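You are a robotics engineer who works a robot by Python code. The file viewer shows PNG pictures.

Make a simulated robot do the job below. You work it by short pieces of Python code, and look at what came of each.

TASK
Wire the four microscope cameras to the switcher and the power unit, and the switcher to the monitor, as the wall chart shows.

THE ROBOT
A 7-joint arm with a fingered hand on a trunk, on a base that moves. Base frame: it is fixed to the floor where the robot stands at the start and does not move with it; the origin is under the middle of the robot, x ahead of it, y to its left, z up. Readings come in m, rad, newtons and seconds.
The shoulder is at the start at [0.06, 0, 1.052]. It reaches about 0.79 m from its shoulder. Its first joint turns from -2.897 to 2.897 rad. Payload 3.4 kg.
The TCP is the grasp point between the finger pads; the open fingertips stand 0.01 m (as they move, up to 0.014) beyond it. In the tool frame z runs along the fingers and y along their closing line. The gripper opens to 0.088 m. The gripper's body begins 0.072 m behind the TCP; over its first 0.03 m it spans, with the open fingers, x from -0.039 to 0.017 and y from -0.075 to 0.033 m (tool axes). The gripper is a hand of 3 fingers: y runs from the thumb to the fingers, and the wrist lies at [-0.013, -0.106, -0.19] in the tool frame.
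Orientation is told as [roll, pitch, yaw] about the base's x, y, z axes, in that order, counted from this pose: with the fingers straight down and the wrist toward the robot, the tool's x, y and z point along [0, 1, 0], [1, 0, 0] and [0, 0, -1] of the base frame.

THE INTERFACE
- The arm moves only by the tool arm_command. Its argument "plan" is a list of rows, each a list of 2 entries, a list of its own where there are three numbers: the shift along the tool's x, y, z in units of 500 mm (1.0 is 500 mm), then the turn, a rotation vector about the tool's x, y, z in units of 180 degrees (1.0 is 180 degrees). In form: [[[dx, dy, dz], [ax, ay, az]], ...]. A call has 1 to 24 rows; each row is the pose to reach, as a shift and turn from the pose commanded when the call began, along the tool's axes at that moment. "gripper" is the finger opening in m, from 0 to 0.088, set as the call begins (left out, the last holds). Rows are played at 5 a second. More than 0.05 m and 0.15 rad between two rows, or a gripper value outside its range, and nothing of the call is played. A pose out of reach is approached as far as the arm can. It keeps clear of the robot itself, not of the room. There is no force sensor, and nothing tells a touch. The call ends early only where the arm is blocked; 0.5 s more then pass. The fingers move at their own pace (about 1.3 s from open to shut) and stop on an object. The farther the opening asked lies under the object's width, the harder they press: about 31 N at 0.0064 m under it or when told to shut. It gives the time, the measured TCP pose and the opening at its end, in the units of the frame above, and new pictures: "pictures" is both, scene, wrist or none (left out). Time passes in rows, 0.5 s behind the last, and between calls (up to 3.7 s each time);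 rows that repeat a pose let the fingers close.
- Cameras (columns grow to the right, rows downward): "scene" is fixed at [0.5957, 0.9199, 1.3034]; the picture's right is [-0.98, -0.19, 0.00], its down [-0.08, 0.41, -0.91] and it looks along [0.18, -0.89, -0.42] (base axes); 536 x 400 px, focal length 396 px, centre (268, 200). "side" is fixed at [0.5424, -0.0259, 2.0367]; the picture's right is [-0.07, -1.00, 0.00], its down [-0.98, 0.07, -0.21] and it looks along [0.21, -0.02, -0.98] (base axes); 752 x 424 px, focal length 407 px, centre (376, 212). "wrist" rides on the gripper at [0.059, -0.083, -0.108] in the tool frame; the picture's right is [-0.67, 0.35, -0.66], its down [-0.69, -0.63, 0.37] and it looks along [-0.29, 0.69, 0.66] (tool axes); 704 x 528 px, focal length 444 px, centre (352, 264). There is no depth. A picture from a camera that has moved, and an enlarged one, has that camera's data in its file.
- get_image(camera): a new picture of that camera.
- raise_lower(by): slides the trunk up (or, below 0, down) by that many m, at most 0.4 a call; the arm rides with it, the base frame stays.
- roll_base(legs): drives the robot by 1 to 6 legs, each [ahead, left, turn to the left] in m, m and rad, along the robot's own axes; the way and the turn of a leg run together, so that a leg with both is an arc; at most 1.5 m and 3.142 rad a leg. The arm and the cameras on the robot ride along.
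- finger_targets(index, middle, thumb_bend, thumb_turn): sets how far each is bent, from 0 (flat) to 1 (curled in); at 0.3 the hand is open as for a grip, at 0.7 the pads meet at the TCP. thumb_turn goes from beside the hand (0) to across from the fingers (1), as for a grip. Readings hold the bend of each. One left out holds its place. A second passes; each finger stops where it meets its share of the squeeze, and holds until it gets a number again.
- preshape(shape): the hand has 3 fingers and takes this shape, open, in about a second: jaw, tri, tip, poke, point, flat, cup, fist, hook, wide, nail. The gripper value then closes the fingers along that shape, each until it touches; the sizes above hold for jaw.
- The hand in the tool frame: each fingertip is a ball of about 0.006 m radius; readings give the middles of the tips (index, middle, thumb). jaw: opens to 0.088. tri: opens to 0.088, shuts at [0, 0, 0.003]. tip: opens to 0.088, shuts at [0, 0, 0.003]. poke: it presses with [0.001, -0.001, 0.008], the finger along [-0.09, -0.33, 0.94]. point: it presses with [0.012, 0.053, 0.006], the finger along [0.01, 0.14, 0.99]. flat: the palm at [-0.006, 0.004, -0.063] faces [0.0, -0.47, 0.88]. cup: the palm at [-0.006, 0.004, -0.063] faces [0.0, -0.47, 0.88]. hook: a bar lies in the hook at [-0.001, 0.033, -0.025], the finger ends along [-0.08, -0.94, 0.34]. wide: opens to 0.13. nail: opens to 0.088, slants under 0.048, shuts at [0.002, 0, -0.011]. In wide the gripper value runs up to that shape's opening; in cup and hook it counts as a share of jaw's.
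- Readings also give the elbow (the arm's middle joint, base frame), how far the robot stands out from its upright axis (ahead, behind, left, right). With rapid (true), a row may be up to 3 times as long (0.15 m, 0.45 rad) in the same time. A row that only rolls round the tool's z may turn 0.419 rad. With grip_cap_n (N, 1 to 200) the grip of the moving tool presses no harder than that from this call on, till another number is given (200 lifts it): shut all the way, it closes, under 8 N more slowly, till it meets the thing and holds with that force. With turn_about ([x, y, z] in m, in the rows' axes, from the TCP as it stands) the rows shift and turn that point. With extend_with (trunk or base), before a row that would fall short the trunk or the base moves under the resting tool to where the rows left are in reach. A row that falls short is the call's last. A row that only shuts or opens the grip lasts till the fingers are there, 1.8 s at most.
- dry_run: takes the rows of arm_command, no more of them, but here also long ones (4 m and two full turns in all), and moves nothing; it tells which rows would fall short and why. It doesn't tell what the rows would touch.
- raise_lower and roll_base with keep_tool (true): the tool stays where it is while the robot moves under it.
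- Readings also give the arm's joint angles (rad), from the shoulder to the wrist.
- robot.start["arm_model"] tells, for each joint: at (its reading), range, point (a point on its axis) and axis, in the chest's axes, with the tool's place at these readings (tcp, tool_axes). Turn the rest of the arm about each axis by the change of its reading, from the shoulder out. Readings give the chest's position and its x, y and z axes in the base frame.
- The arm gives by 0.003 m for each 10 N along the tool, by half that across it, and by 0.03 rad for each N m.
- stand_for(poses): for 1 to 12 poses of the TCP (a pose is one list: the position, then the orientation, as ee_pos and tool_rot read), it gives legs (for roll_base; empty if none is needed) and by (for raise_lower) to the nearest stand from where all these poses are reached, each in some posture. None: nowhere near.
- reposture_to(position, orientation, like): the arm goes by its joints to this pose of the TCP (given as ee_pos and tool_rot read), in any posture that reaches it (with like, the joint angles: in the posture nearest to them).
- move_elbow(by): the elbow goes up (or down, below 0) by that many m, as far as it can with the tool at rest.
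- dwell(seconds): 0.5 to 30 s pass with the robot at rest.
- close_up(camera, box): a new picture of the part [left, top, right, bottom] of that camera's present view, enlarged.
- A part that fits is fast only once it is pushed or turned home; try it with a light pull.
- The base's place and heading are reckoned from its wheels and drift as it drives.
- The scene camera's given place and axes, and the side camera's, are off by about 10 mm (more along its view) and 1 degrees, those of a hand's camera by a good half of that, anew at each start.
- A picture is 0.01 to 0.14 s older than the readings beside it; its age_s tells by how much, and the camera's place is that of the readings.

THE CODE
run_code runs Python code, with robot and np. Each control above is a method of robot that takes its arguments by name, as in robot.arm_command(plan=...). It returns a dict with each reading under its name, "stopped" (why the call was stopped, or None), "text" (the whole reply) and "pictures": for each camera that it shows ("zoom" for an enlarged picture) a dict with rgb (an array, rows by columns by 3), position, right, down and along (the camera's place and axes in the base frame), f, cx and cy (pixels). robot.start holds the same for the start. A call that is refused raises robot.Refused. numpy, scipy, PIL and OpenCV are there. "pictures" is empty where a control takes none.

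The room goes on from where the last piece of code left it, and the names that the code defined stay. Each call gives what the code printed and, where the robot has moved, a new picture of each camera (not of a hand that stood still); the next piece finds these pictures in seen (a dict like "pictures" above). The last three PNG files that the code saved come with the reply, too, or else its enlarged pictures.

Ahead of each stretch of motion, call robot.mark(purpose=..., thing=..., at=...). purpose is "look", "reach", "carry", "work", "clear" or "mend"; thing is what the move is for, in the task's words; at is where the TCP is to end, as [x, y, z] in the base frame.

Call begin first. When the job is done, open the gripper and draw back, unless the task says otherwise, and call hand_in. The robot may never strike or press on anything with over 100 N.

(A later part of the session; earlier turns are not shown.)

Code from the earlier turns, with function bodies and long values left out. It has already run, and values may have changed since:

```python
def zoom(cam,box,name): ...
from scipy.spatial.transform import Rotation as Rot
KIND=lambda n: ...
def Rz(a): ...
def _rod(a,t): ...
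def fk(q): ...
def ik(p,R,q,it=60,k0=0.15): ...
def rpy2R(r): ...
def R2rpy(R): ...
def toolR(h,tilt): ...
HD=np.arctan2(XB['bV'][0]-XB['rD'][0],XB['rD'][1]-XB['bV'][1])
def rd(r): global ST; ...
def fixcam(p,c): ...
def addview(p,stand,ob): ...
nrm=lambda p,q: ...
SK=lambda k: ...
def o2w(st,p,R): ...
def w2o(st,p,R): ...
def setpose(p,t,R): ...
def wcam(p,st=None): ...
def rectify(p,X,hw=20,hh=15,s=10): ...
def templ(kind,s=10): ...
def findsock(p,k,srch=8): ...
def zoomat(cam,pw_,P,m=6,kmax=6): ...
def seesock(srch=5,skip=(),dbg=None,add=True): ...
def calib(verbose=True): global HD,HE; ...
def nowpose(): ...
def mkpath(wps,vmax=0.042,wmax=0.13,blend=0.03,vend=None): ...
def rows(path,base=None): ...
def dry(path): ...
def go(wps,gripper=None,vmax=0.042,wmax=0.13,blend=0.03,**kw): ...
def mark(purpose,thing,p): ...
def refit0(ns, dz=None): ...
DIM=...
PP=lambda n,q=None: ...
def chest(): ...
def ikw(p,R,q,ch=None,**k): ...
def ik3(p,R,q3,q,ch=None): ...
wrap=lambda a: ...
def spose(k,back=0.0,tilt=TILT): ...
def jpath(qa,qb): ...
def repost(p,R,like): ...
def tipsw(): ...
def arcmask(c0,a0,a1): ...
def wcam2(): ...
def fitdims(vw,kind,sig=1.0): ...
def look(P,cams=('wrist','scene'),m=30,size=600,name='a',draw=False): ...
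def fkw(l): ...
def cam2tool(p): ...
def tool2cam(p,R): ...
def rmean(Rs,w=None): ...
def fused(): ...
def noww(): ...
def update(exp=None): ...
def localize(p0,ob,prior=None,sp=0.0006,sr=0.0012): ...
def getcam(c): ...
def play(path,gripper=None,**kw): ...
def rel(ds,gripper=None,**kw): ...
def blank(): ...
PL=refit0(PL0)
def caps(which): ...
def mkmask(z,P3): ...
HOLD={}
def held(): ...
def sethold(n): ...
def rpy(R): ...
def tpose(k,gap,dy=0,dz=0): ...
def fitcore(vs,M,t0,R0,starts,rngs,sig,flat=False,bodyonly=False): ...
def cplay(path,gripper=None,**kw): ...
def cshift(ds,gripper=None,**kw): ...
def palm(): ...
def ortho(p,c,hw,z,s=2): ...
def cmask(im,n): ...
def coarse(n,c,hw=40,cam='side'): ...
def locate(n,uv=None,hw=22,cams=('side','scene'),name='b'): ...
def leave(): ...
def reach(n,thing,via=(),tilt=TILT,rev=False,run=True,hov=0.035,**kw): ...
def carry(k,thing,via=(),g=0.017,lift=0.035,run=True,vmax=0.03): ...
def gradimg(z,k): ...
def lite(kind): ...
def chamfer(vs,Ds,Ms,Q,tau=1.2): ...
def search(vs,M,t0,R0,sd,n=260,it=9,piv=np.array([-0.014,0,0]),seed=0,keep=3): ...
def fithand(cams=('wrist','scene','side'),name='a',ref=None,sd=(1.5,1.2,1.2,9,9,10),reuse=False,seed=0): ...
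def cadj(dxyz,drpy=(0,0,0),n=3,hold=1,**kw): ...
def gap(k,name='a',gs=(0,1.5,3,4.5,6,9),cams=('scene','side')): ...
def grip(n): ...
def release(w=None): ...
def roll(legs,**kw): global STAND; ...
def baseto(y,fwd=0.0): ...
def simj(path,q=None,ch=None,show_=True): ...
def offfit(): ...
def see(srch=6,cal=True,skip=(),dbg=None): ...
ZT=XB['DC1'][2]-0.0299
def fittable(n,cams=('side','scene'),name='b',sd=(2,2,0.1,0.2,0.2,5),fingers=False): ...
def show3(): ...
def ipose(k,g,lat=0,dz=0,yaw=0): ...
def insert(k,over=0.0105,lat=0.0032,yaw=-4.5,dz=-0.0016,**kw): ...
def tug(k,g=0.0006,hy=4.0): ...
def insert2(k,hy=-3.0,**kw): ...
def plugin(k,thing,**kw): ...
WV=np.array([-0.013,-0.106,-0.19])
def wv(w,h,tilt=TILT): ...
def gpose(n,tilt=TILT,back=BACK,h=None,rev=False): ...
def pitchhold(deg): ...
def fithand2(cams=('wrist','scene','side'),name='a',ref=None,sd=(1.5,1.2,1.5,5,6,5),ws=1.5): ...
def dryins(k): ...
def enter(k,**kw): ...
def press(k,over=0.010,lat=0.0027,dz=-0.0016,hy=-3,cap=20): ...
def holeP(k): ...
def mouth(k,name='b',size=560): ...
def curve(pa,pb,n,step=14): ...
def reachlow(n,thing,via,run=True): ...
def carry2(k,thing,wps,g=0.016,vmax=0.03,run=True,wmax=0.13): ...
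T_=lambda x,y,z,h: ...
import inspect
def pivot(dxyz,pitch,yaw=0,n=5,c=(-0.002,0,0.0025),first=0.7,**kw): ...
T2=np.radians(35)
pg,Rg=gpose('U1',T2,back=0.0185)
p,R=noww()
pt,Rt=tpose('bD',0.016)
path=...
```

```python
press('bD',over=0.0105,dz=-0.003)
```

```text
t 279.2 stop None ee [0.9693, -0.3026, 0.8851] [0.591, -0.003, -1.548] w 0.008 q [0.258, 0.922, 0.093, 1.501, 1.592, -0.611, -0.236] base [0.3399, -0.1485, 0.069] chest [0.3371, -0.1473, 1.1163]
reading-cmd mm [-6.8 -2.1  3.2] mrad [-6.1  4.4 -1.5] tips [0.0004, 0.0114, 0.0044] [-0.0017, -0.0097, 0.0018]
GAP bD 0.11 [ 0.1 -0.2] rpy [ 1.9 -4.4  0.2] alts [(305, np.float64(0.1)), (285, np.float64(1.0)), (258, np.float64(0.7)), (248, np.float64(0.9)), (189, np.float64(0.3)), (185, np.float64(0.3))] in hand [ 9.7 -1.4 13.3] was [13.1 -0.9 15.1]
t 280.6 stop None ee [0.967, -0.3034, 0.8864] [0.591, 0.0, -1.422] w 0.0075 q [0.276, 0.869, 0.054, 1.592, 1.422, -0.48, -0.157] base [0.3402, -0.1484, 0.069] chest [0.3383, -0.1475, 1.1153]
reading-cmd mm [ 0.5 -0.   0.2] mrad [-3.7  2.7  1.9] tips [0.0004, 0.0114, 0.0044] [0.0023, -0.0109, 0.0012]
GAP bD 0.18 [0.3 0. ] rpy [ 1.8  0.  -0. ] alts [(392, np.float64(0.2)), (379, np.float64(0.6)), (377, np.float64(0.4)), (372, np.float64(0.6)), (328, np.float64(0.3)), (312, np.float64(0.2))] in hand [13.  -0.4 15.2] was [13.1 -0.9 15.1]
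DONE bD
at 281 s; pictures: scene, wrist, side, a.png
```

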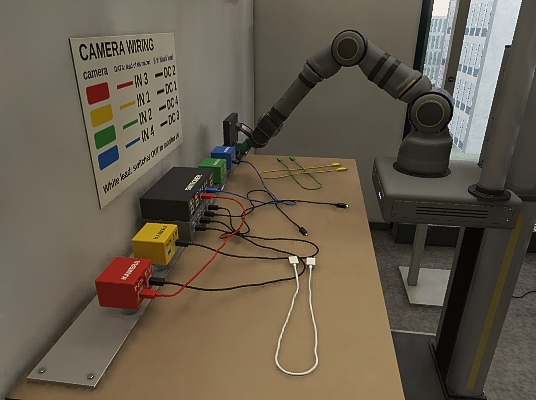

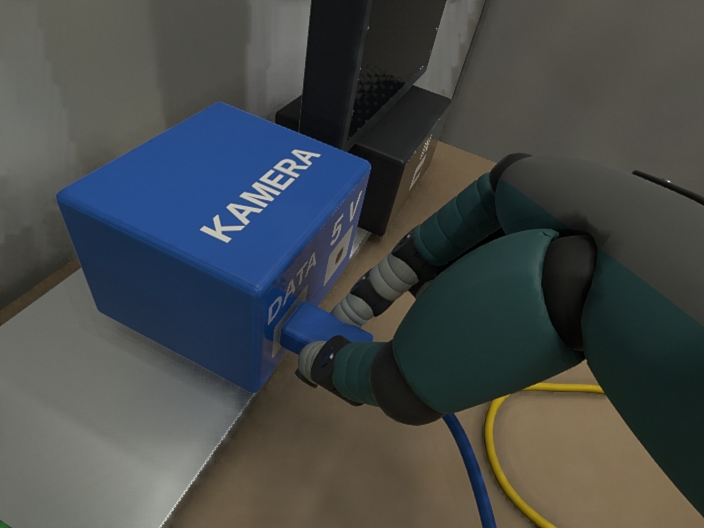

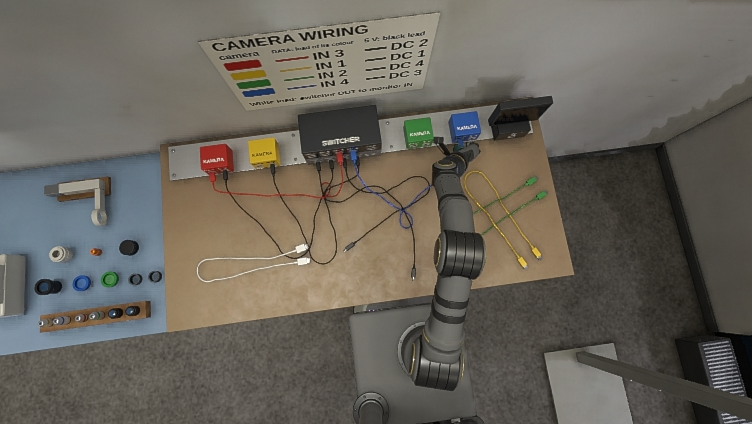

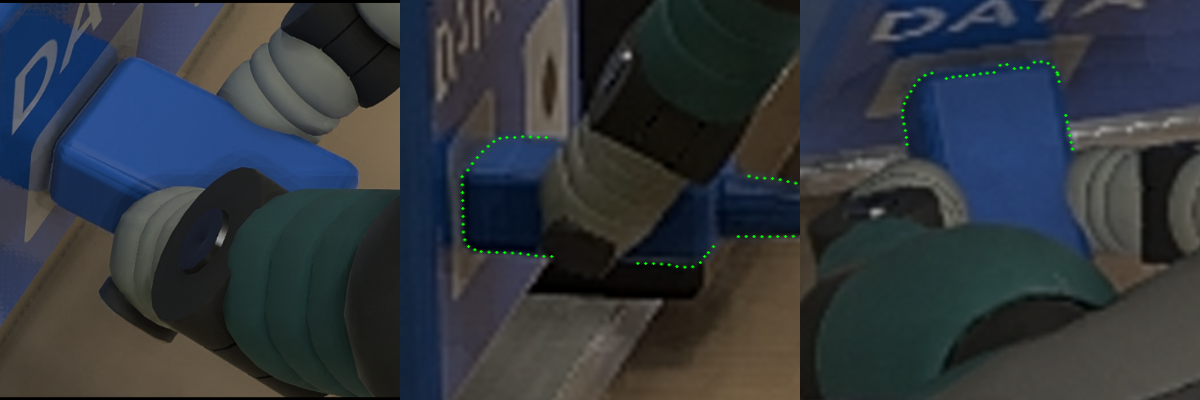

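```python
locate('D2',uv=(414,274),name='b');locate('C2',uv=(349,246),name='c');zoom('side',[300,150,470,295],'d')
```

```text
coarse D2 0.94 [ 0.5788 -0.1365  0.8244  2.9845] 171.0
scores [(1271, [0.0, 0.0, -1.0]), (1257, [0.0, 0.0, -1.0]), (1257, [0.0, 0.0, -1.0])]
fit dx [-0.21  0.04  0.19  0.    0.1  -1.04] sd [0.1  0.06 0.08 0.29 0.24 0.24] med [('side', 140, 0.1), ('scene', 146, 0.09)]
D2 [ 0.579  -0.1363  0.8246  2.9663] heading 170.0 [ -0.    0.1 166.4]
coarse C2 0.94 [0.677  0.0545 0.8244 2.1468] 123.0
scores [(1110, [-0.0, -0.0, -0.0]), (1110, [-0.0, -0.0, -0.0]), (1110, [-0.0, -0.0, -0.0])]
fit dx [ 0.08  0.05  0.09 -0.01 -0.12 -0.16] sd [0.12 0.05 0.09 0.29 0.27 0.2 ] med [('side', 136, 0.06), ('scene', 111, 0.07)]
C2 [0.677  0.0545 0.8246 2.1439] heading 122.8 [ -0.   -0.1 119.3]
at 281 s; pictures: b.png, c.png, d.png
```

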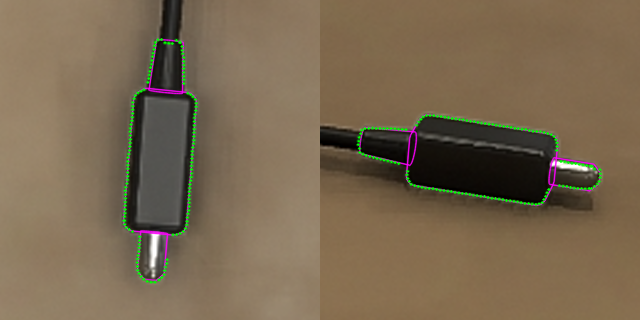

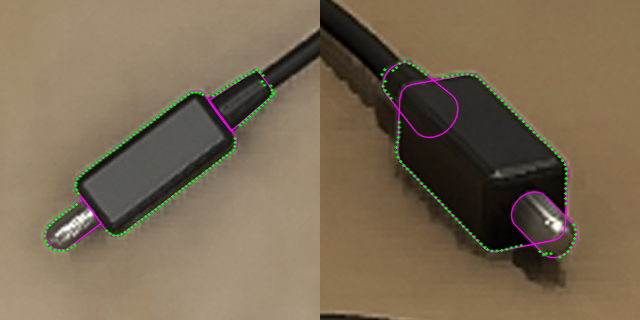

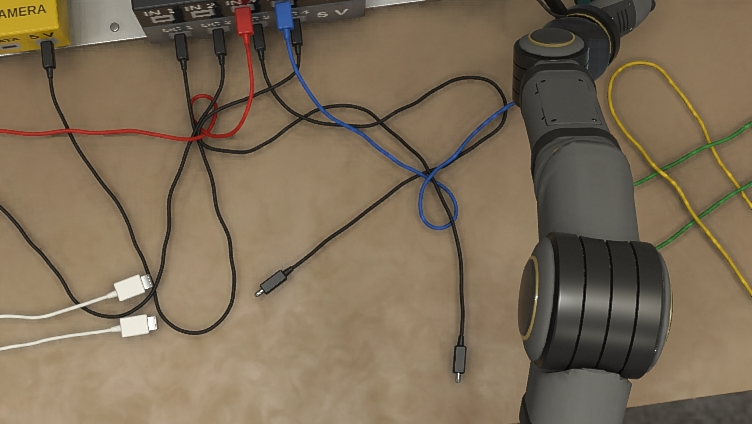

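```python
zoom('side',[370,185,430,240],'b');zoom('scene',[225,180,325,245],'c');zoom('side',[310,160,390,215],'d')
```

```text
at 281 s; pictures: b.png, c.png, d.png
```

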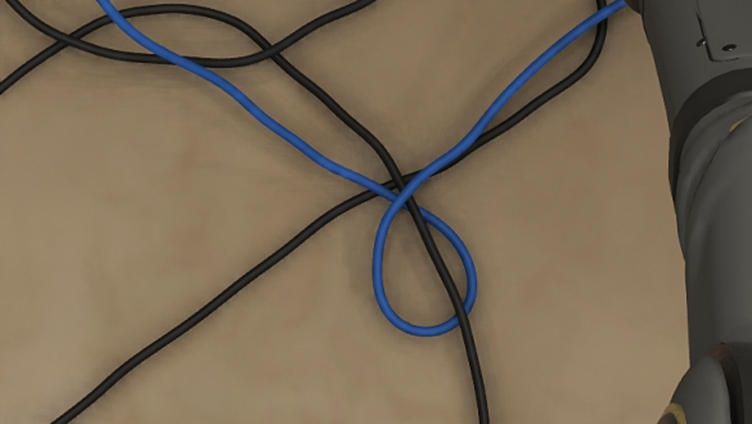

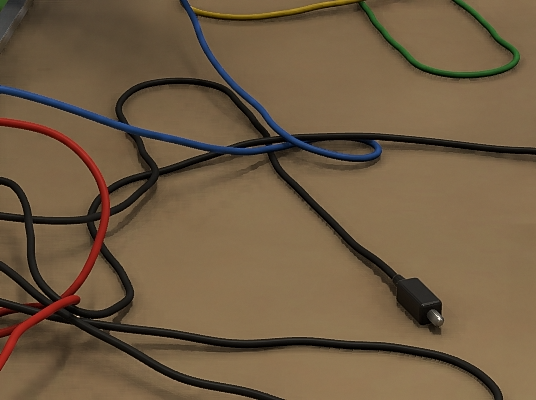

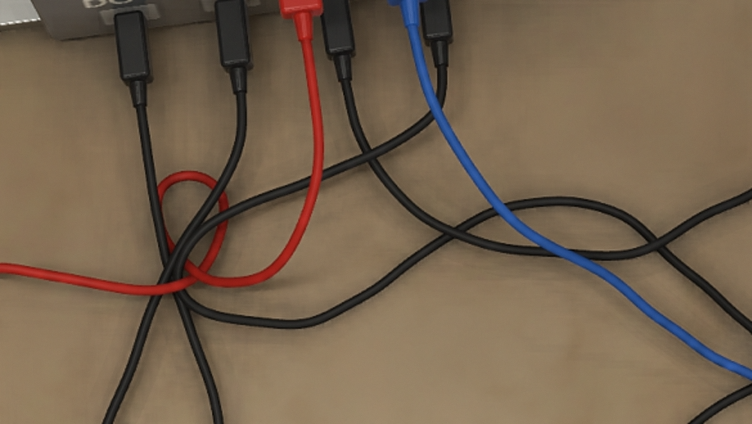

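```python
am=robot.start['arm_model'];print([j['range'] for j in am['joints']] if isinstance(am,dict) and 'joints' in am else am)
print(ST['joint angles'],chest()[0])
TILT=T2
def gpose(n,tilt=T2,back=0.0185,h=None,rev=False):
    h=h or {'dc':0.0068,'usb':0.0066,'hd':0.0068}[KIND(n)];a=PL[n][3];R=toolR(a,tilt)
    c=PL[n][:3]-Rz(a)@[back,0,0];c[2]=ZT+h
    return c-R@[0,-0.0015,0.0036],R
T_=lambda x,y,z,h:(np.array([x,y,z]),toolR(h,T2))
def wv(w,h,tilt=T2): R=toolR(h,tilt);return np.array(w)-R@WV,R
for n in('D2','C2'):
    pg,Rg=gpose(n);w=pg+Rg@WV;print(n,pg.round(3),'wrist',w.round(3))
    a=PL[n][3]
    for a1 in(a,a-2*np.pi):
        p,R=noww();w0=p+R@WV
        path=[wv(w0+(w+[0,0,0.04]-w0)*min(1,s*1.3),0.1+(a1-0.1)*s) for s in np.linspace(0,1,40)[1:]]+[(pg,Rg)]
        print(np.degrees(a1).round());o=simj(path);print(o[::6].round(2))
```

```text
{'at': [0.06091, -0.18117, 0.07924, 1.83085, 0.0014, 0.84561, 0.02129], 'range': [[-2.86234, 2.86234], [-1.46608, 2.05949], [-2.56563, 2.56563], [0.03491, 2.56563], [-2.86234, 2.86234], [-2.00713, 2.00713], [-3.00197, 3.00197]], 'point': [[0.0605, -0.0005, -0.1532], [0.0606, -0.0006, 0.0003], [0.0466, 0.0002, 0.0772], [0.0476, 0.0028, 0.2626], [0.1494, 0.0049, 0.2888], [0.3599, 0.0082, 0.2719], [0.402, 0.0083, 0.216]], 'axis': [[-0.0005, 0.0006, -1.0], [0.0608, 0.9981, 0.0005], [-0.1793, 0.0104, 0.9837], [-0.0171, 0.9998, -0.0137], [0.9967, 0.016, -0.0799], [-0.017, 0.9998, -0.0123], [0.6015, 0.0004, -0.7989]], 'slides': [False, False, False, False, False, False, False], 'tcp': [0.4657, 0.021, 0.0821], 'tool_axes': [[0.0, 1.0, 0.0005], [1.0, 0.0, -0.0004], [-0.0004, 0.0005, -1.0]]}
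[0.276, 0.869, 0.054, 1.592, 1.422, -0.48, -0.157] [ 0.3276 -0.1455  1.1153]
D2 [ 0.6   -0.138  0.828] wrist [ 0.699 -0.264  0.976]
170.0
sim q end [ 1.45  1.44  1.06  2.04 -0.71  1.13 -1.03] q5 -0.71 1.32 q6 -0.45 1.18 min|q6| 0.02 q7 -1.03 0.21 q4 1.61 2.1
[[ 0.27  0.86  0.05  1.61  1.32 -0.45 -0.07]
 [ 0.5   0.84  0.28  1.73  0.57 -0.33  0.19]
 [ 0.86  0.92  0.66  1.83 -0.   -0.22  0.16]
 [ 1.17  1.1   0.96  1.93 -0.36  0.03 -0.05]
 [ 1.38  1.28  1.11  2.02 -0.52  0.37 -0.35]
 [ 1.5   1.36  1.15  2.09 -0.58  0.73 -0.64]
 [ 1.5   1.37  1.16  2.1  -0.63  1.07 -0.9 ]]
-190.0
sim q end [ 0.6   0.84  0.18  2.04  3.6  -1.02  1.18] q5 1.47 3.61 q6 -1.25 -0.55 min|q6| 0.55 q7 -0.1 1.22 q4 1.61 2.1
[[ 0.27  0.86  0.05  1.61  1.47 -0.55 -0.1 ]
 [ 0.3   0.82  0.04  1.73  1.76 -0.83  0.05]
 [ 0.34  0.77  0.05  1.83  2.06 -1.06  0.25]
 [ 0.4   0.74  0.06  1.93  2.38 -1.2   0.48]
 [ 0.46  0.71  0.08  2.02  2.73 -1.25  0.71]
 [ 0.53  0.69  0.11  2.1   3.09 -1.22  0.93]
 [ 0.59  0.69  0.17  2.1   3.48 -1.14  1.15]]
C2 [0.689 0.038 0.828] wrist [ 0.665 -0.12   0.976]
123.0
sim q end [ 0.97  1.2   0.9   2.25 -0.92 -0.04  0.11] q5 -0.92 1.34 q6 -0.47 0.04 min|q6| 0.02 q7 -0.07 0.34 q4 1.62 2.32
[[ 0.27  0.86  0.05  1.62  1.34 -0.47 -0.07]
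 [ 0.33  0.79  0.17  1.79  0.81 -0.42  0.2 ]
 [ 0.48  0.76  0.37  1.95  0.37 -0.43  0.32]
 [ 0.62  0.77  0.55  2.09  0.03 -0.44  0.34]
 [ 0.72  0.79  0.69  2.22 -0.25 -0.41  0.32]
 [ 0.81  0.85  0.81  2.32 -0.5  -0.34  0.28]
 [ 0.99  1.03  0.98  2.32 -0.81 -0.08  0.21]]
-237.0
sim q end [ 0.63  0.92  0.61  2.25  4.9  -0.38  0.82] q5 1.48 4.9 q6 -1.26 -0.38 min|q6| 0.38 q7 -0.09 1.32 q4 1.62 2.32
[[ 0.27  0.86  0.05  1.62  1.48 -0.57 -0.09]
 [ 0.25  0.78  0.07  1.79  1.87 -0.96  0.15]
 [ 0.26  0.72  0.12  1.95  2.3  -1.21  0.48]
 [ 0.28  0.68  0.2   2.09  2.79 -1.26  0.85]
 [ 0.33  0.65  0.29  2.22  3.31 -1.09  1.16]
 [ 0.42  0.66  0.43  2.32  3.84 -0.8   1.31]
 [ 0.6   0.72  0.61  2.32  4.44 -0.49  1.23]]
at 281 s; pictures: none, as the robot has not moved
```

```python
for n in('D2','C2'):
    pg,Rg=gpose(n);w=pg+Rg@WV;a=PL[n][3]
    for a1 in(a,a-2*np.pi):
        p,R=noww();w0=p+R@WV
        path=[wv(w0+(w+[0,0,0.04]-w0)*min(1,s*1.3),0.1+(a1-0.1)*s) for s in np.linspace(0,1,20)[1:]]+[(pg,Rg)]
        print(n,np.degrees(a1).round(),dry(path)[:600]);print()
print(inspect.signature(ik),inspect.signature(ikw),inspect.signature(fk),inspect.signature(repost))
```

```text
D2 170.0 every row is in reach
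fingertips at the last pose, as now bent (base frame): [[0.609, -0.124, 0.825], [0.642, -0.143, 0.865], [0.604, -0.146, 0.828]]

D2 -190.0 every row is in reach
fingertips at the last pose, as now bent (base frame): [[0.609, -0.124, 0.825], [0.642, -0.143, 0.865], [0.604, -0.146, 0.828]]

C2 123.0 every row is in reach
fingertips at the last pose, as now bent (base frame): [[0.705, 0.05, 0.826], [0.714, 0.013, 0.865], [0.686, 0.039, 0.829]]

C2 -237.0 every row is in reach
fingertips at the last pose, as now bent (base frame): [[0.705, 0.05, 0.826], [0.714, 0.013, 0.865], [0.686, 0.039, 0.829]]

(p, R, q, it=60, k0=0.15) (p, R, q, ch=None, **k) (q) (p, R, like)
at 281 s; pictures: scene, wrist, side
```

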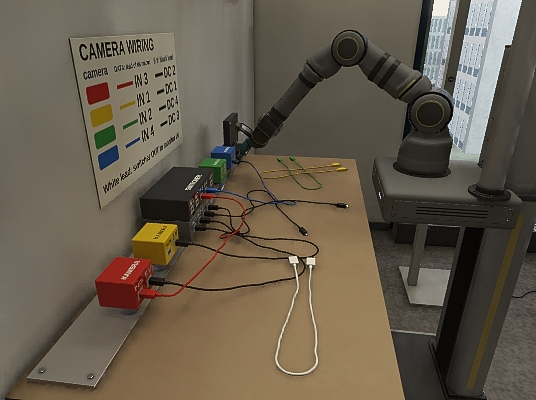

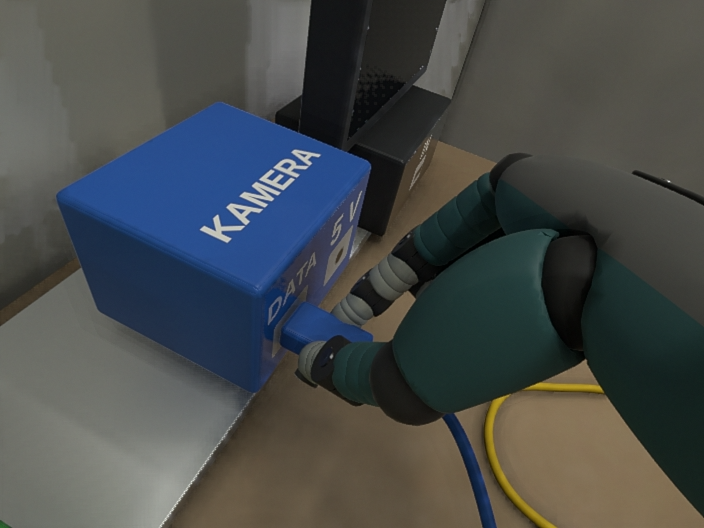

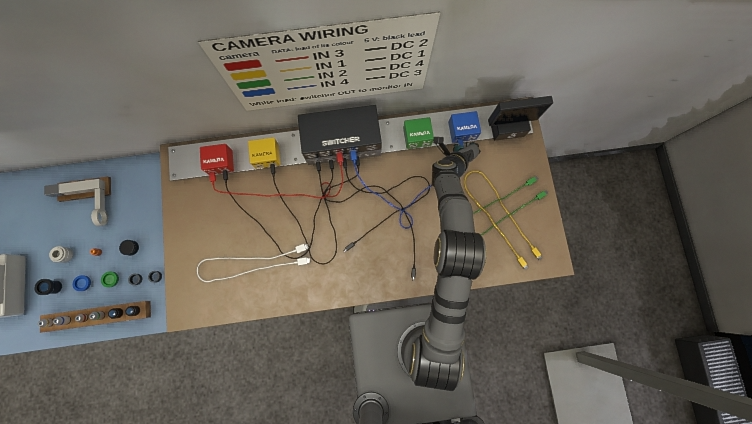

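```python
RNG=np.array(am['range'])
def simlim(path,q=None,ch=None,m=0.05,show_=True):
    q=np.array(ST['joint angles'] if q is None else q,float);c,C=chest() if ch is None else ch;out=[];el=[];err=[]
    for p,R in path:
        p=C.T@(p-c);R=C.T@R;a0,B0,_,_=fk(q)
        for s in np.linspace(0,1,7)[1:]:
            pp=a0+(p-a0)*s;RR=Rot.from_rotvec(Rot.from_matrix(R@B0.T).as_rotvec()*s).as_matrix()@B0
            for i in range(3):
                a,B,J,P=fk(q);e=np.r_[pp-a,Rot.from_matrix(RR@B.T).as_rotvec()];W=np.ones(7)
                for it in range(3):
                    Jw=J*W;dq=W*(Jw.T@np.linalg.solve(Jw@Jw.T+1e-5*np.eye(6),e));bad=((q+dq>RNG[:,1]-m)&(dq>0))|((q+dq<RNG[:,0]+m)&(dq<0))
                    if not (bad&(W>0)).any(): break
                    W[bad]=0
                q=q+dq
        a,B,J,P=fk(q);out.append(q.copy());el.append(c+C@P[3]);err.append(np.linalg.norm(a-p)+0.1*np.linalg.norm(Rot.from_matrix(R@B.T).as_rotvec()))
    out=np.array(out);el=np.array(el)
    if show_: print('q end',out[-1].round(2),'elbow end',el[-1].round(2),'min z',el[:,2].min().round(3),'max err',np.round(max(err),4),'max dq',abs(np.diff(out,axis=0)).max().round(2))
    return out,el
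for n in('D2','C2'):
    pg,Rg=gpose(n);w=pg+Rg@WV;a=PL[n][3]
    for a1 in(a-2*np.pi,):
        p,R=noww();w0=p+R@WV
        path=[wv(w0+(w+[0,0,0.04]-w0)*min(1,s*1.3),0.1+(a1-0.1)*s) for s in np.linspace(0,1,40)[1:]]+[(pg,Rg)]
        print(np.degrees(a1).round());o,el=simlim(path);print(np.c_[o,el][::4].round(2))
```

```text
-190.0
q end [ 1.28  1.19  0.88  2.04  2.75 -1.    1.86] elbow end [ 0.5  -0.37  1.19] min z 1.191 max err 0.0 max dq 0.11
[[ 0.27  0.86  0.05  1.61  1.47 -0.55 -0.1   0.6  -0.19  1.26]
 [ 0.29  0.83  0.04  1.69  1.66 -0.75 -0.01  0.6  -0.19  1.27]
 [ 0.31  0.8   0.04  1.76  1.85 -0.92  0.11  0.59 -0.2   1.27]
 [ 0.34  0.77  0.05  1.83  2.06 -1.06  0.25  0.59 -0.2   1.28]
 [ 0.38  0.75  0.05  1.9   2.27 -1.16  0.4   0.58 -0.21  1.28]
 [ 0.42  0.73  0.07  1.96  2.49 -1.23  0.56  0.57 -0.21  1.29]
 [ 0.46  0.71  0.08  2.02  2.73 -1.25  0.71  0.57 -0.22  1.29]
 [ 0.77  0.73  0.37  2.08  2.81 -1.27  1.01  0.55 -0.26  1.29]
 [ 1.11  0.87  0.72  2.1   2.81 -1.25  1.4   0.51 -0.32  1.26]
 [ 1.29  1.03  0.91  2.1   2.81 -1.14  1.74  0.49 -0.35  1.23]]
-237.0
q end [0.98 1.22 0.92 2.25 2.76 0.02 2.71] elbow end [ 0.56 -0.33  1.18] min z 1.184 max err 0.0 max dq 0.15
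[[ 0.27  0.86  0.05  1.62  1.48 -0.57 -0.09  0.6  -0.19  1.26]
 [ 0.26  0.81  0.06  1.74  1.74 -0.84  0.06  0.6  -0.18  1.27]
 [ 0.25  0.76  0.09  1.85  2.01 -1.06  0.25  0.59 -0.18  1.28]
 [ 0.26  0.72  0.12  1.95  2.3  -1.21  0.48  0.58 -0.18  1.29]
 [ 0.27  0.69  0.17  2.05  2.62 -1.26  0.72  0.58 -0.18  1.29]
 [ 0.55  0.72  0.49  2.14  2.81 -1.26  1.11  0.57 -0.22  1.29]
 [ 0.89  0.92  0.87  2.22  2.81 -1.13  1.62  0.55 -0.29  1.26]
 [ 1.03  1.08  1.01  2.3   2.81 -0.84  2.01  0.55 -0.32  1.22]
 [ 1.07  1.15  1.05  2.32  2.81 -0.53  2.31  0.54 -0.34  1.21]
 [ 1.06  1.14  1.05  2.32  2.81 -0.2   2.6   0.54 -0.33  1.21]]
at 281 s; pictures: none, as the robot has not moved
```

```python
def reach2(n,thing,via,hov=0.03,run=True,vmax=0.038,wmax=0.14,extra=0.017):
    pg,Rg=gpose(n);a=PL[n][3]
    path=mkpath(list(via)+[(pg+Rz(a)@[-0.004,0,hov],Rg),(pg,Rg)],vmax=vmax,blend=0.025,wmax=wmax)
    if np.linalg.norm(path[-2][0]-pg)>0.005: path=path[:-1]+[(pg+0.4*(path[-2][0]-pg),Rg),(pg,Rg)]
    simlim(path);d=dry(path);print(len(path),d[:120],'min z before end',min(p[2] for p,R in path[:-4]).round(3))
    if run and d.startswith('every'):
        mark('reach',thing,pg);play(path,gripper=DIM[KIND(n)][1]/1000+extra);return True
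def grip2(n):
    grip(n);HOLD['R']=toolR(0,T2).T;HOLD['t']=np.array([0.0185*np.cos(T2)-0.0015,-0.001,0.0185*np.sin(T2)+0.0045])
n='D2';pg,Rg=gpose(n);w=pg+Rg@WV
via=[leave(),wv([0.785,-0.205,1.07],-0.7),wv([0.75,-0.22,1.06],-1.6),wv([0.72,-0.25,1.035],-2.6)]
reach2(n,'black lead of DC 4, free plug',via,run=False)
```

```text
q end [ 1.27  1.18  0.86  2.04  2.77 -0.99  1.85] elbow end [ 0.5  -0.37  1.19] min z 1.194 max err 0.0 max dq 0.17
29 every row is in reach
fingertips at the last pose, as now bent (base frame): [[0.609, -0.124, 0.825], [0.642, -0.143, 0. min z before end 0.865
at 281 s; pictures: scene, wrist, side
```

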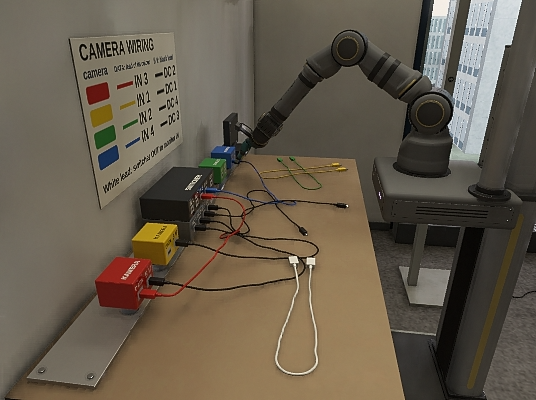

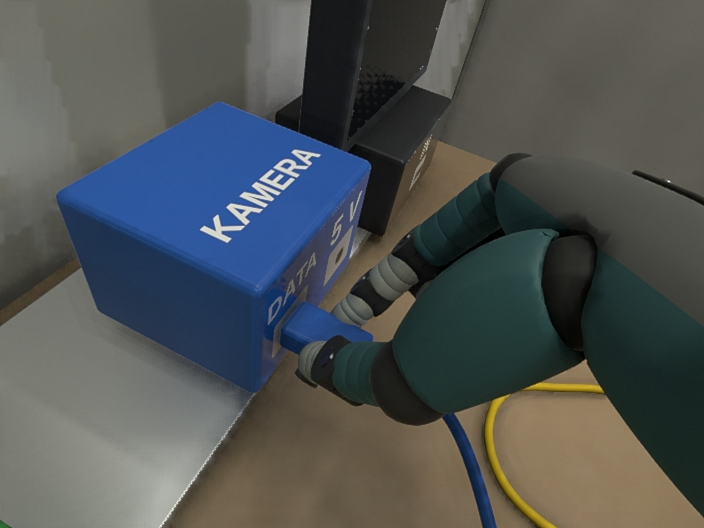

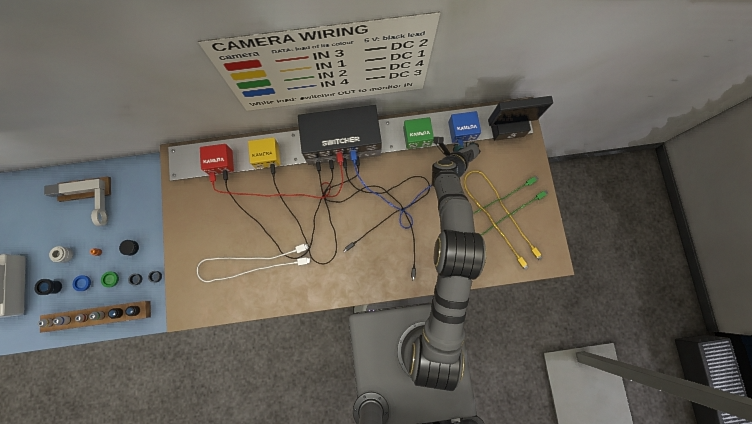

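```python
mark('clear','blue lead at the blue camera',leave()[0]);release()
a=PL[n][3];hp=pg+Rz(a)@[-0.004,0,0.022]
via=[leave(),wv([0.785,-0.205,1.07],-0.7),wv([0.75,-0.22,1.06],-1.6),wv([0.72,-0.25,1.035],-2.6),(hp,Rg)]
path=mkpath(via,vmax=0.04,blend=0.025,wmax=0.147);print(len(path),dry(path)[:30])
mark('reach','black lead of DC 4, free plug',pg);play(path,gripper=0.029);print(noww()[0]-hp,ST['elbow'])
```

```text
t 282.3 stop None ee [0.966, -0.3033, 0.8868] [0.591, 0.002, -1.424] w 0.0289 q [0.278, 0.867, 0.054, 1.593, 1.424, -0.478, -0.157] base [0.34, -0.1485, 0.069] chest [0.3378, -0.1475, 1.1154]
reading-cmd mm [-1.  -0.3  1.1] mrad [-2.4  2.8  0.5] tips [0.0, 0.0193, 0.0033] [0.0006, -0.0196, 0.0021]
26 every row is in reach
fingerti
t 286.0 stop None ee [0.6613, -0.3339, 0.9109] [0.61, 0.002, -3.123] w 0.0301 q [0.321, 0.627, 0.07, 1.963, 2.464, -1.286, 0.457] base [0.34, -0.1485, 0.069] chest [0.3382, -0.1462, 1.1143]
reading-expected mm [ 1.   1.  -1.2] mrad [ 0.5 -2.9  0.5]
t 289.2 stop None ee [0.6138, -0.1358, 0.8498] [0.605, 0.003, 1.408] w 0.0301 q [1.302, 1.145, 0.925, 2.053, 2.784, -1.028, 1.878] base [0.34, -0.1485, 0.069] chest [0.3372, -0.1472, 1.1158]
reading-expected mm [ 0.5  0.7 -1.1] mrad [-3.8 -4.3 -1.2]
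[ 0.0002  0.0003 -0.0004] [0.5044, -0.3654, 1.2047]
at 289 s; pictures: scene, wrist, side
```

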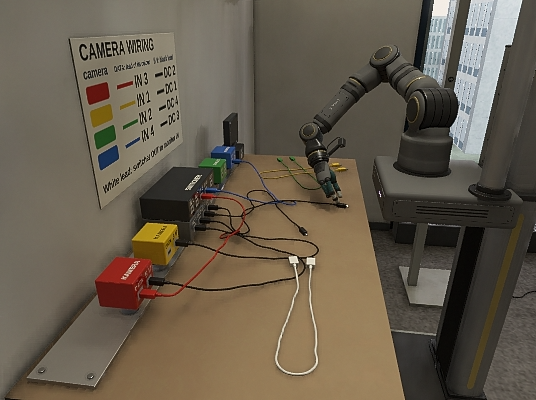

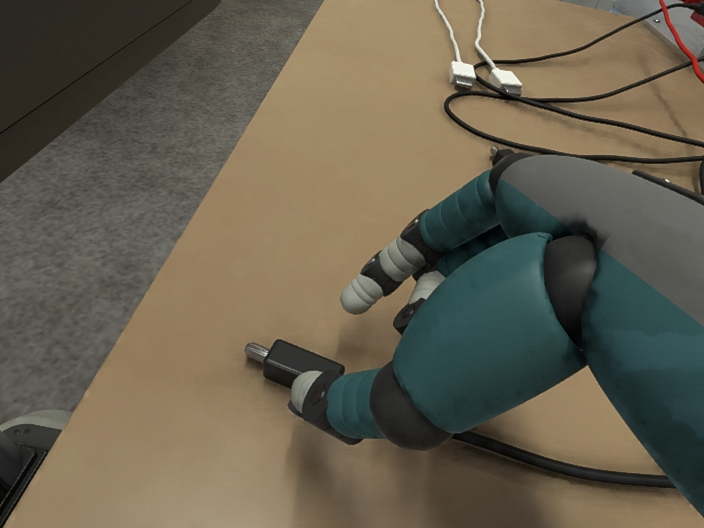

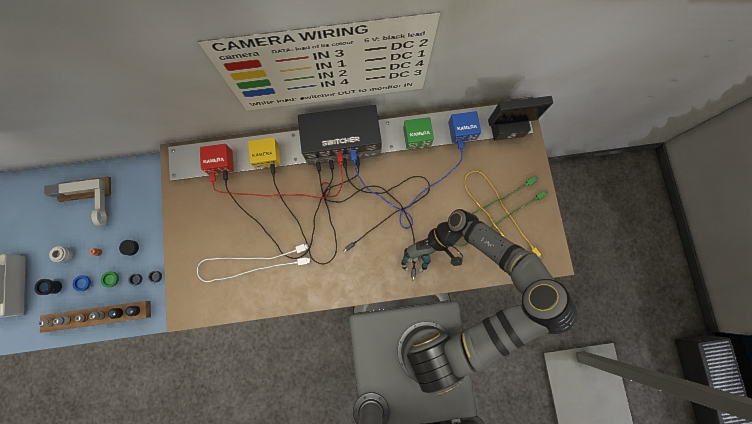

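```python
old=PL['D2'].copy();fittable('D2',cams=('wrist',),sd=(3,3,0.1,0.2,0.2,3),fingers=True);print((PL['D2']-old).round(4))
def descend(n,run=True):
    pg,Rg=gpose(n);p,R=noww()
    path=[(pg+(p-pg)*s*np.array([s,s,1]),Rg) for s in(0.55,0.2,0.0)];play(path);print('off',((noww()[0]-pg)*1000).round(1))
if np.abs(PL['D2']-old)[:2].max()<0.005:
    descend('D2');grip2('D2');fithand(sd=(1.5,1.5,1.5,5,5,8))
```

```text
scores [(607, [0.0, 0.0, 1.0]), (599, [0.0, 0.0, 0.0]), (574, [-0.0, 0.0, 0.0])]
fit dx [0.13 1.18 1.03 0.04 0.01 0.62] sd [0.1  0.23 0.38 0.31 0.28 0.21] med [('wrist', 176, 0.06)]
D2 [ 0.5786 -0.1376  0.8255  2.9772] heading 170.6 [  0.   0. 167.]
[-0.0004 -0.0013  0.0009  0.0108]
t 290.4 stop None ee [0.6096, -0.1361, 0.8299] [0.617, 0.001, 1.423] w 0.0298 q [1.325, 1.244, 0.934, 2.03, 2.674, -1.045, 1.929] base [0.3401, -0.1485, 0.069] chest [0.3382, -0.148, 1.112]
reading-expected mm [0.8 0.6 1.4] mrad [0.9 5.5 1.8]
off [0.3 0.2 0.6]
t 291.7 stop None ee [0.6096, -0.1359, 0.8301] [0.618, -0.003, 1.421] w 0.0045 q [1.325, 1.246, 0.935, 2.028, 2.676, -1.047, 1.927] base [0.34, -0.1485, 0.069] chest [0.338, -0.1479, 1.1119]
reading-expected mm [1.  0.8 0.8] mrad [4.5 2.3 0.4]
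tips [[0.0018, 0.0108, 0.0035], [-0.0064, -0.0029, -0.039], [0.0016, -0.0099, 0.0026]] [15.1 -1.  15.2]
scores [(947, [-0.0, 1.0, 0.0]), (939, [-0.0, 1.0, 0.0]), (906, [-1.0, 1.0, 1.0])]
fit dx [ 1.31 -1.51 -0.25  1.01  0.83  0.48] sd [0.05 0.06 0.07 1.63 0.34 0.28] med [('wrist', 160, 0.05), ('scene', 84, 0.13), ('side', 19, 0.33)]
in hand [14.5  0.4 16.2] plug rpy [  0.9   0.5 167.6]
at 292 s; pictures: scene, wrist, side, b.png, a.png
```

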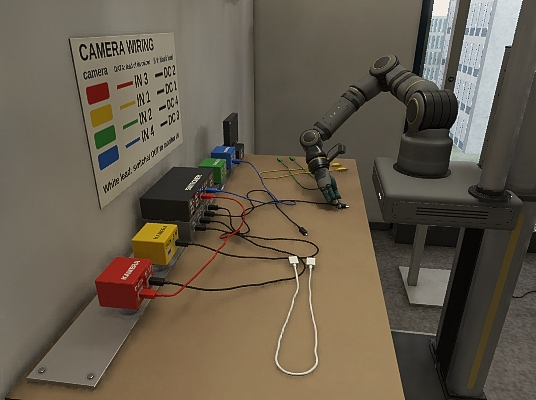

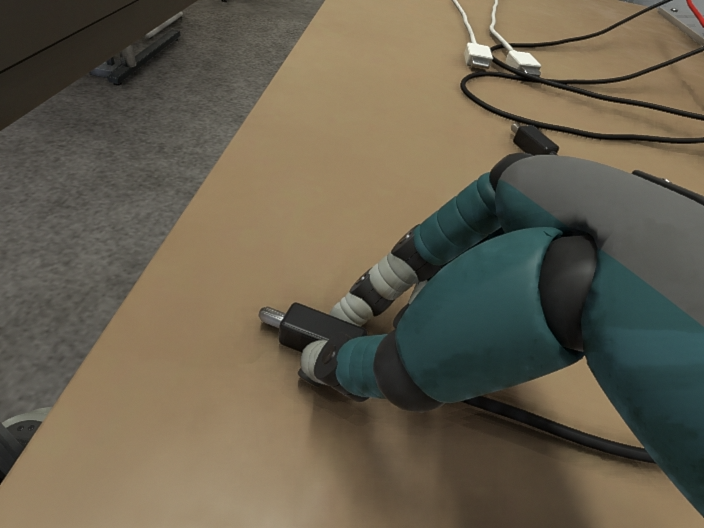

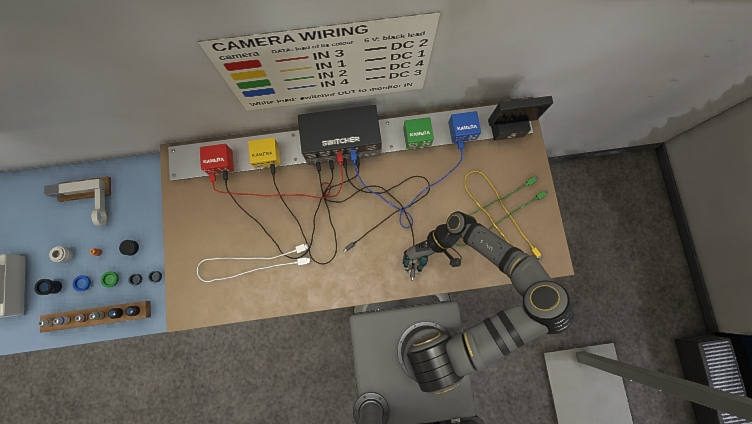

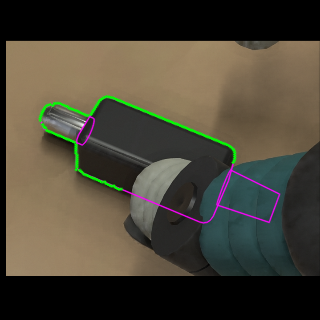

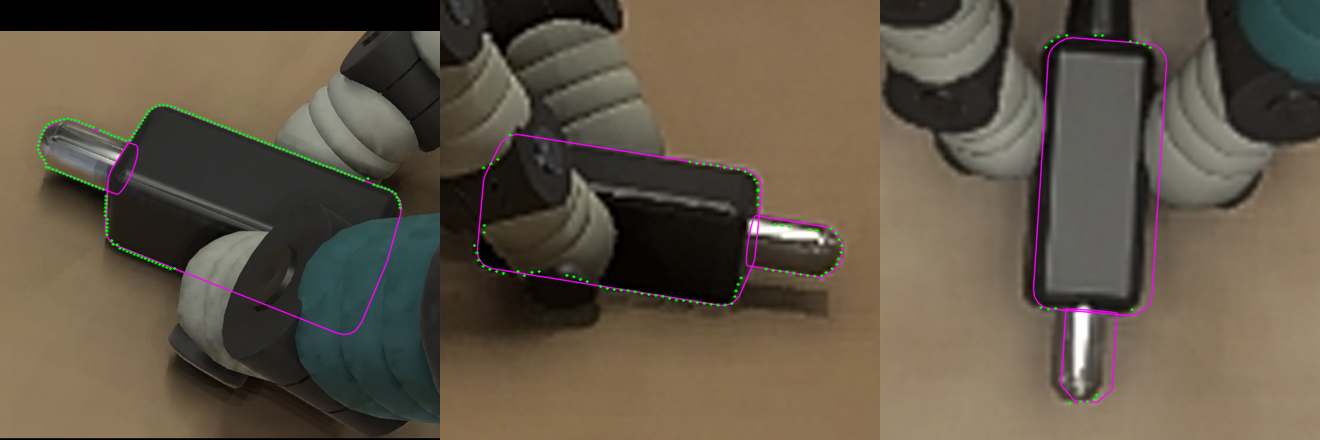

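```python
p,R=noww()
wps=[(p+[0.002,-0.004,0.016],R),T_(0.63,-0.19,0.860,-2.4),T_(0.69,-0.225,0.870,-1.5),T_(0.78,-0.228,0.885,-0.6),T_(0.85,-0.215,0.892,0.0)]
path=mkpath(wps,vmax=0.03,blend=0.02,wmax=0.145);simlim(path);d=dry(path);print(len(path),d[:60])
if d.startswith('every'):
    mark('carry','black lead of DC 4 to the green camera 5 V',tpose('gV',0)[0]);play(path);zoom('side',[300,130,500,290],'d');zoom('scene',[190,140,350,260],'c');see(10)
```

```text
q end [ 0.82  0.95  0.95  2.07  1.11 -1.27  0.06] elbow end [ 0.57 -0.28  1.25] min z 1.176 max err 0.0 max dq 0.1
25 every row is in reach
fingertips at the last pose, as now be
t 295.1 stop None ee [0.6962, -0.2193, 0.8668] [0.607, 0.002, 3.134] w 0.007 q [0.719, 1.168, 0.937, 1.766, 2.094, -1.754, 1.03] base [0.34, -0.1485, 0.069] chest [0.3384, -0.1483, 1.1139]
reading-expected mm [ 0.8 -0.7 -1.5] mrad [ 3.5 -1.9 -0.7]
t 298.2 stop None ee [0.8598, -0.2102, 0.8931] [0.613, -0.003, -1.561] w 0.0067 q [0.775, 0.915, 0.892, 2.077, 1.127, -1.229, 0.089] base [0.34, -0.1485, 0.069] chest [0.3391, -0.1474, 1.1151]
reading-expected mm [-1.5 -0.3  0.1] mrad [-2.9 -0.5 -3.1]
gV(0.4,0.7|0.97,1.13) bV(-0.3,0.6|0.97,1.12) MON(-1.2,0.5|0.97,1.10)
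OFF [ -8.4  -4.3 -15.4] chi2 13/20
loc d [-1.15  0.62 -0.31 -2.41 -0.24  0.22] chi2 5.5/6
at 298 s; pictures: scene, wrist, side, d.png, c.png
```

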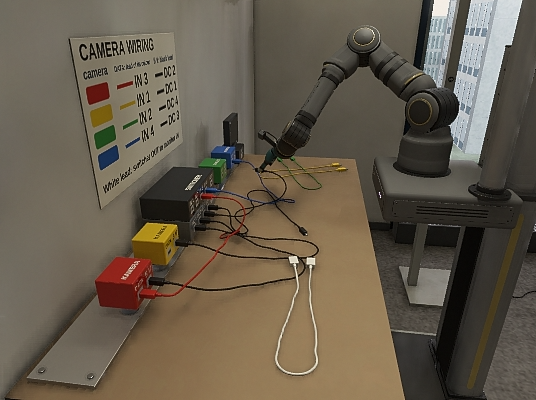

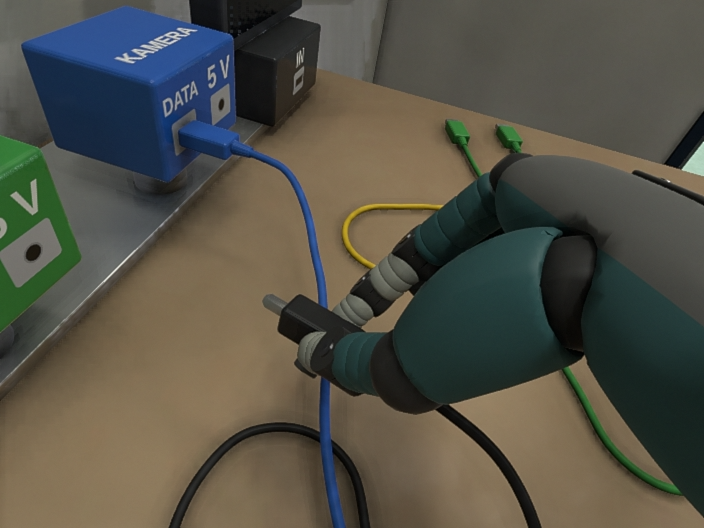

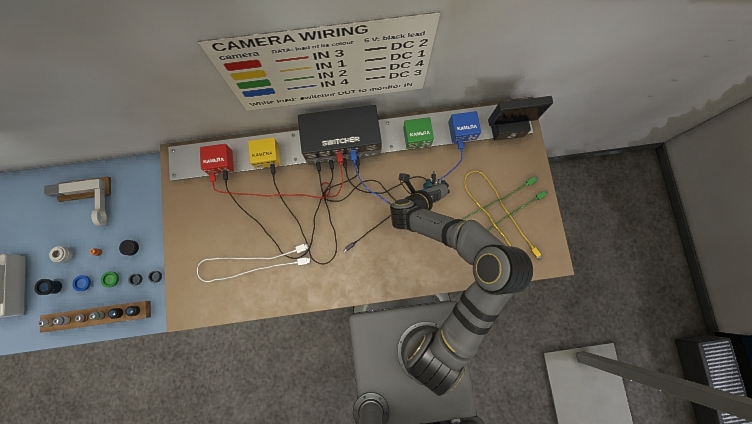

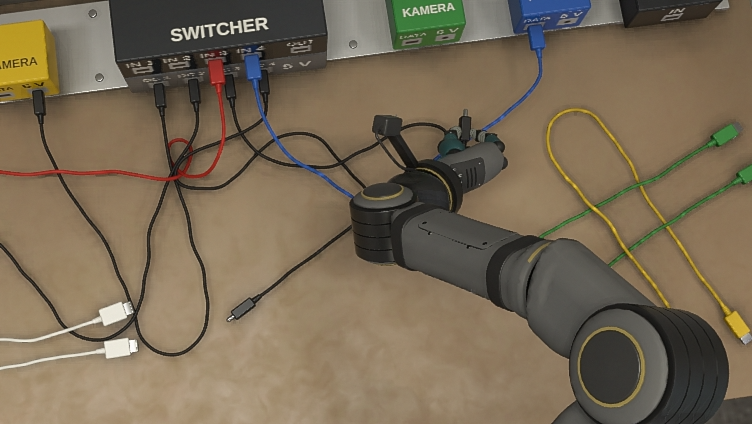

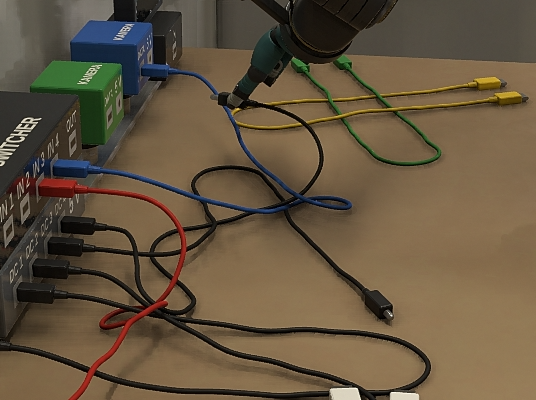

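```python
fithand2(sd=(1.5,1.5,1.5,7,10,8),name=None)
def standoff(k,g=0.016,via=(),vmax=0.022):
    pt,Rt=tpose(k,g);p,R=noww();path=mkpath(list(via)+[(pt+Rz(HD)@[-0.018,0,0.001],Rt),(pt,Rt)],vmax=vmax,blend=0.012);simlim(path);d=dry(path);print(len(path),d[:30],dryins(k)[:60])
    if d.startswith('every'): play(path);see();fithand2(ref=k,sd=(1.5,1.5,1.5,7,12,8))
standoff('gV')
```

```text
scores [(652, [8.0, -4.0, -8.0]), (639, [9.0, -4.0, -8.0])]
fit dx [ 0.76 -0.13  1.93  7.75 -3.29 -9.22] sd [0.17 0.36 0.48 1.22 0.46 0.33] med [('wrist', 148, 0.02)]
scores [1296, 1296, 1296] hand shift [ 0.14 -0.38 -0.54] med [('wrist', 147, 0.02), ('scene', 64, 0.07), ('side', 71, 0.05)]
in hand [16.4  2.8 14.5] plug rpy [  8.7  -1.5 -12.8]
q end [ 0.62  1.04  0.78  1.78  1.   -1.15 -0.2 ] elbow end [ 0.6  -0.25  1.23] min z 1.225 max err 0.0 max dq 0.07
6 every row is in reach
fingerti every row is in reach
fingertips at the last pose, as now be
t 300.0 stop None ee [0.9413, -0.2032, 0.8835] [0.564, -0.148, -1.335] w 0.0066 q [0.62, 1.044, 0.787, 1.77, 1.009, -1.143, -0.202] base [0.34, -0.1485, 0.069] chest [0.3395, -0.1471, 1.1152]
reading-expected mm [ 0.9 -0.7  0.2] mrad [ 1.8 -1.8 -1.8]
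gD(1.1,0.5|0.93,1.17) gV(1.2,0.5|0.92,1.14) bV(1.6,0.5|0.95,1.16)
OFF [ -8.4  -4.1 -15.5] chi2 14/26
loc d [ 0.35  0.74  0.21 -0.52 -0.07  0.06] chi2 1.2/6
scores [(686, [-4.0, -1.0, 7.0]), (684, [-4.0, -1.0, 7.0])]
fit dx [-0.88  0.17 -0.72 -3.83 -0.51  6.36] sd [0.2  0.38 0.42 1.61 0.47 0.36] med [('wrist', 163, 0.03)]
scores [1171, 1171, 1171] hand shift [ 0.17 -0.7  -0.66] med [('wrist', 164, 0.02), ('scene', 62, 0.1), ('side', 58, 0.05)]
in hand [15.7  0.9 14.4] plug rpy [-4.5 -0.2  6.1]
front rel socket (in,left,up) mm [-16.06   1.63  -0.93] tip [-6.81  2.62 -0.9 ]
at 300 s; pictures: scene, wrist, side, a.png
```

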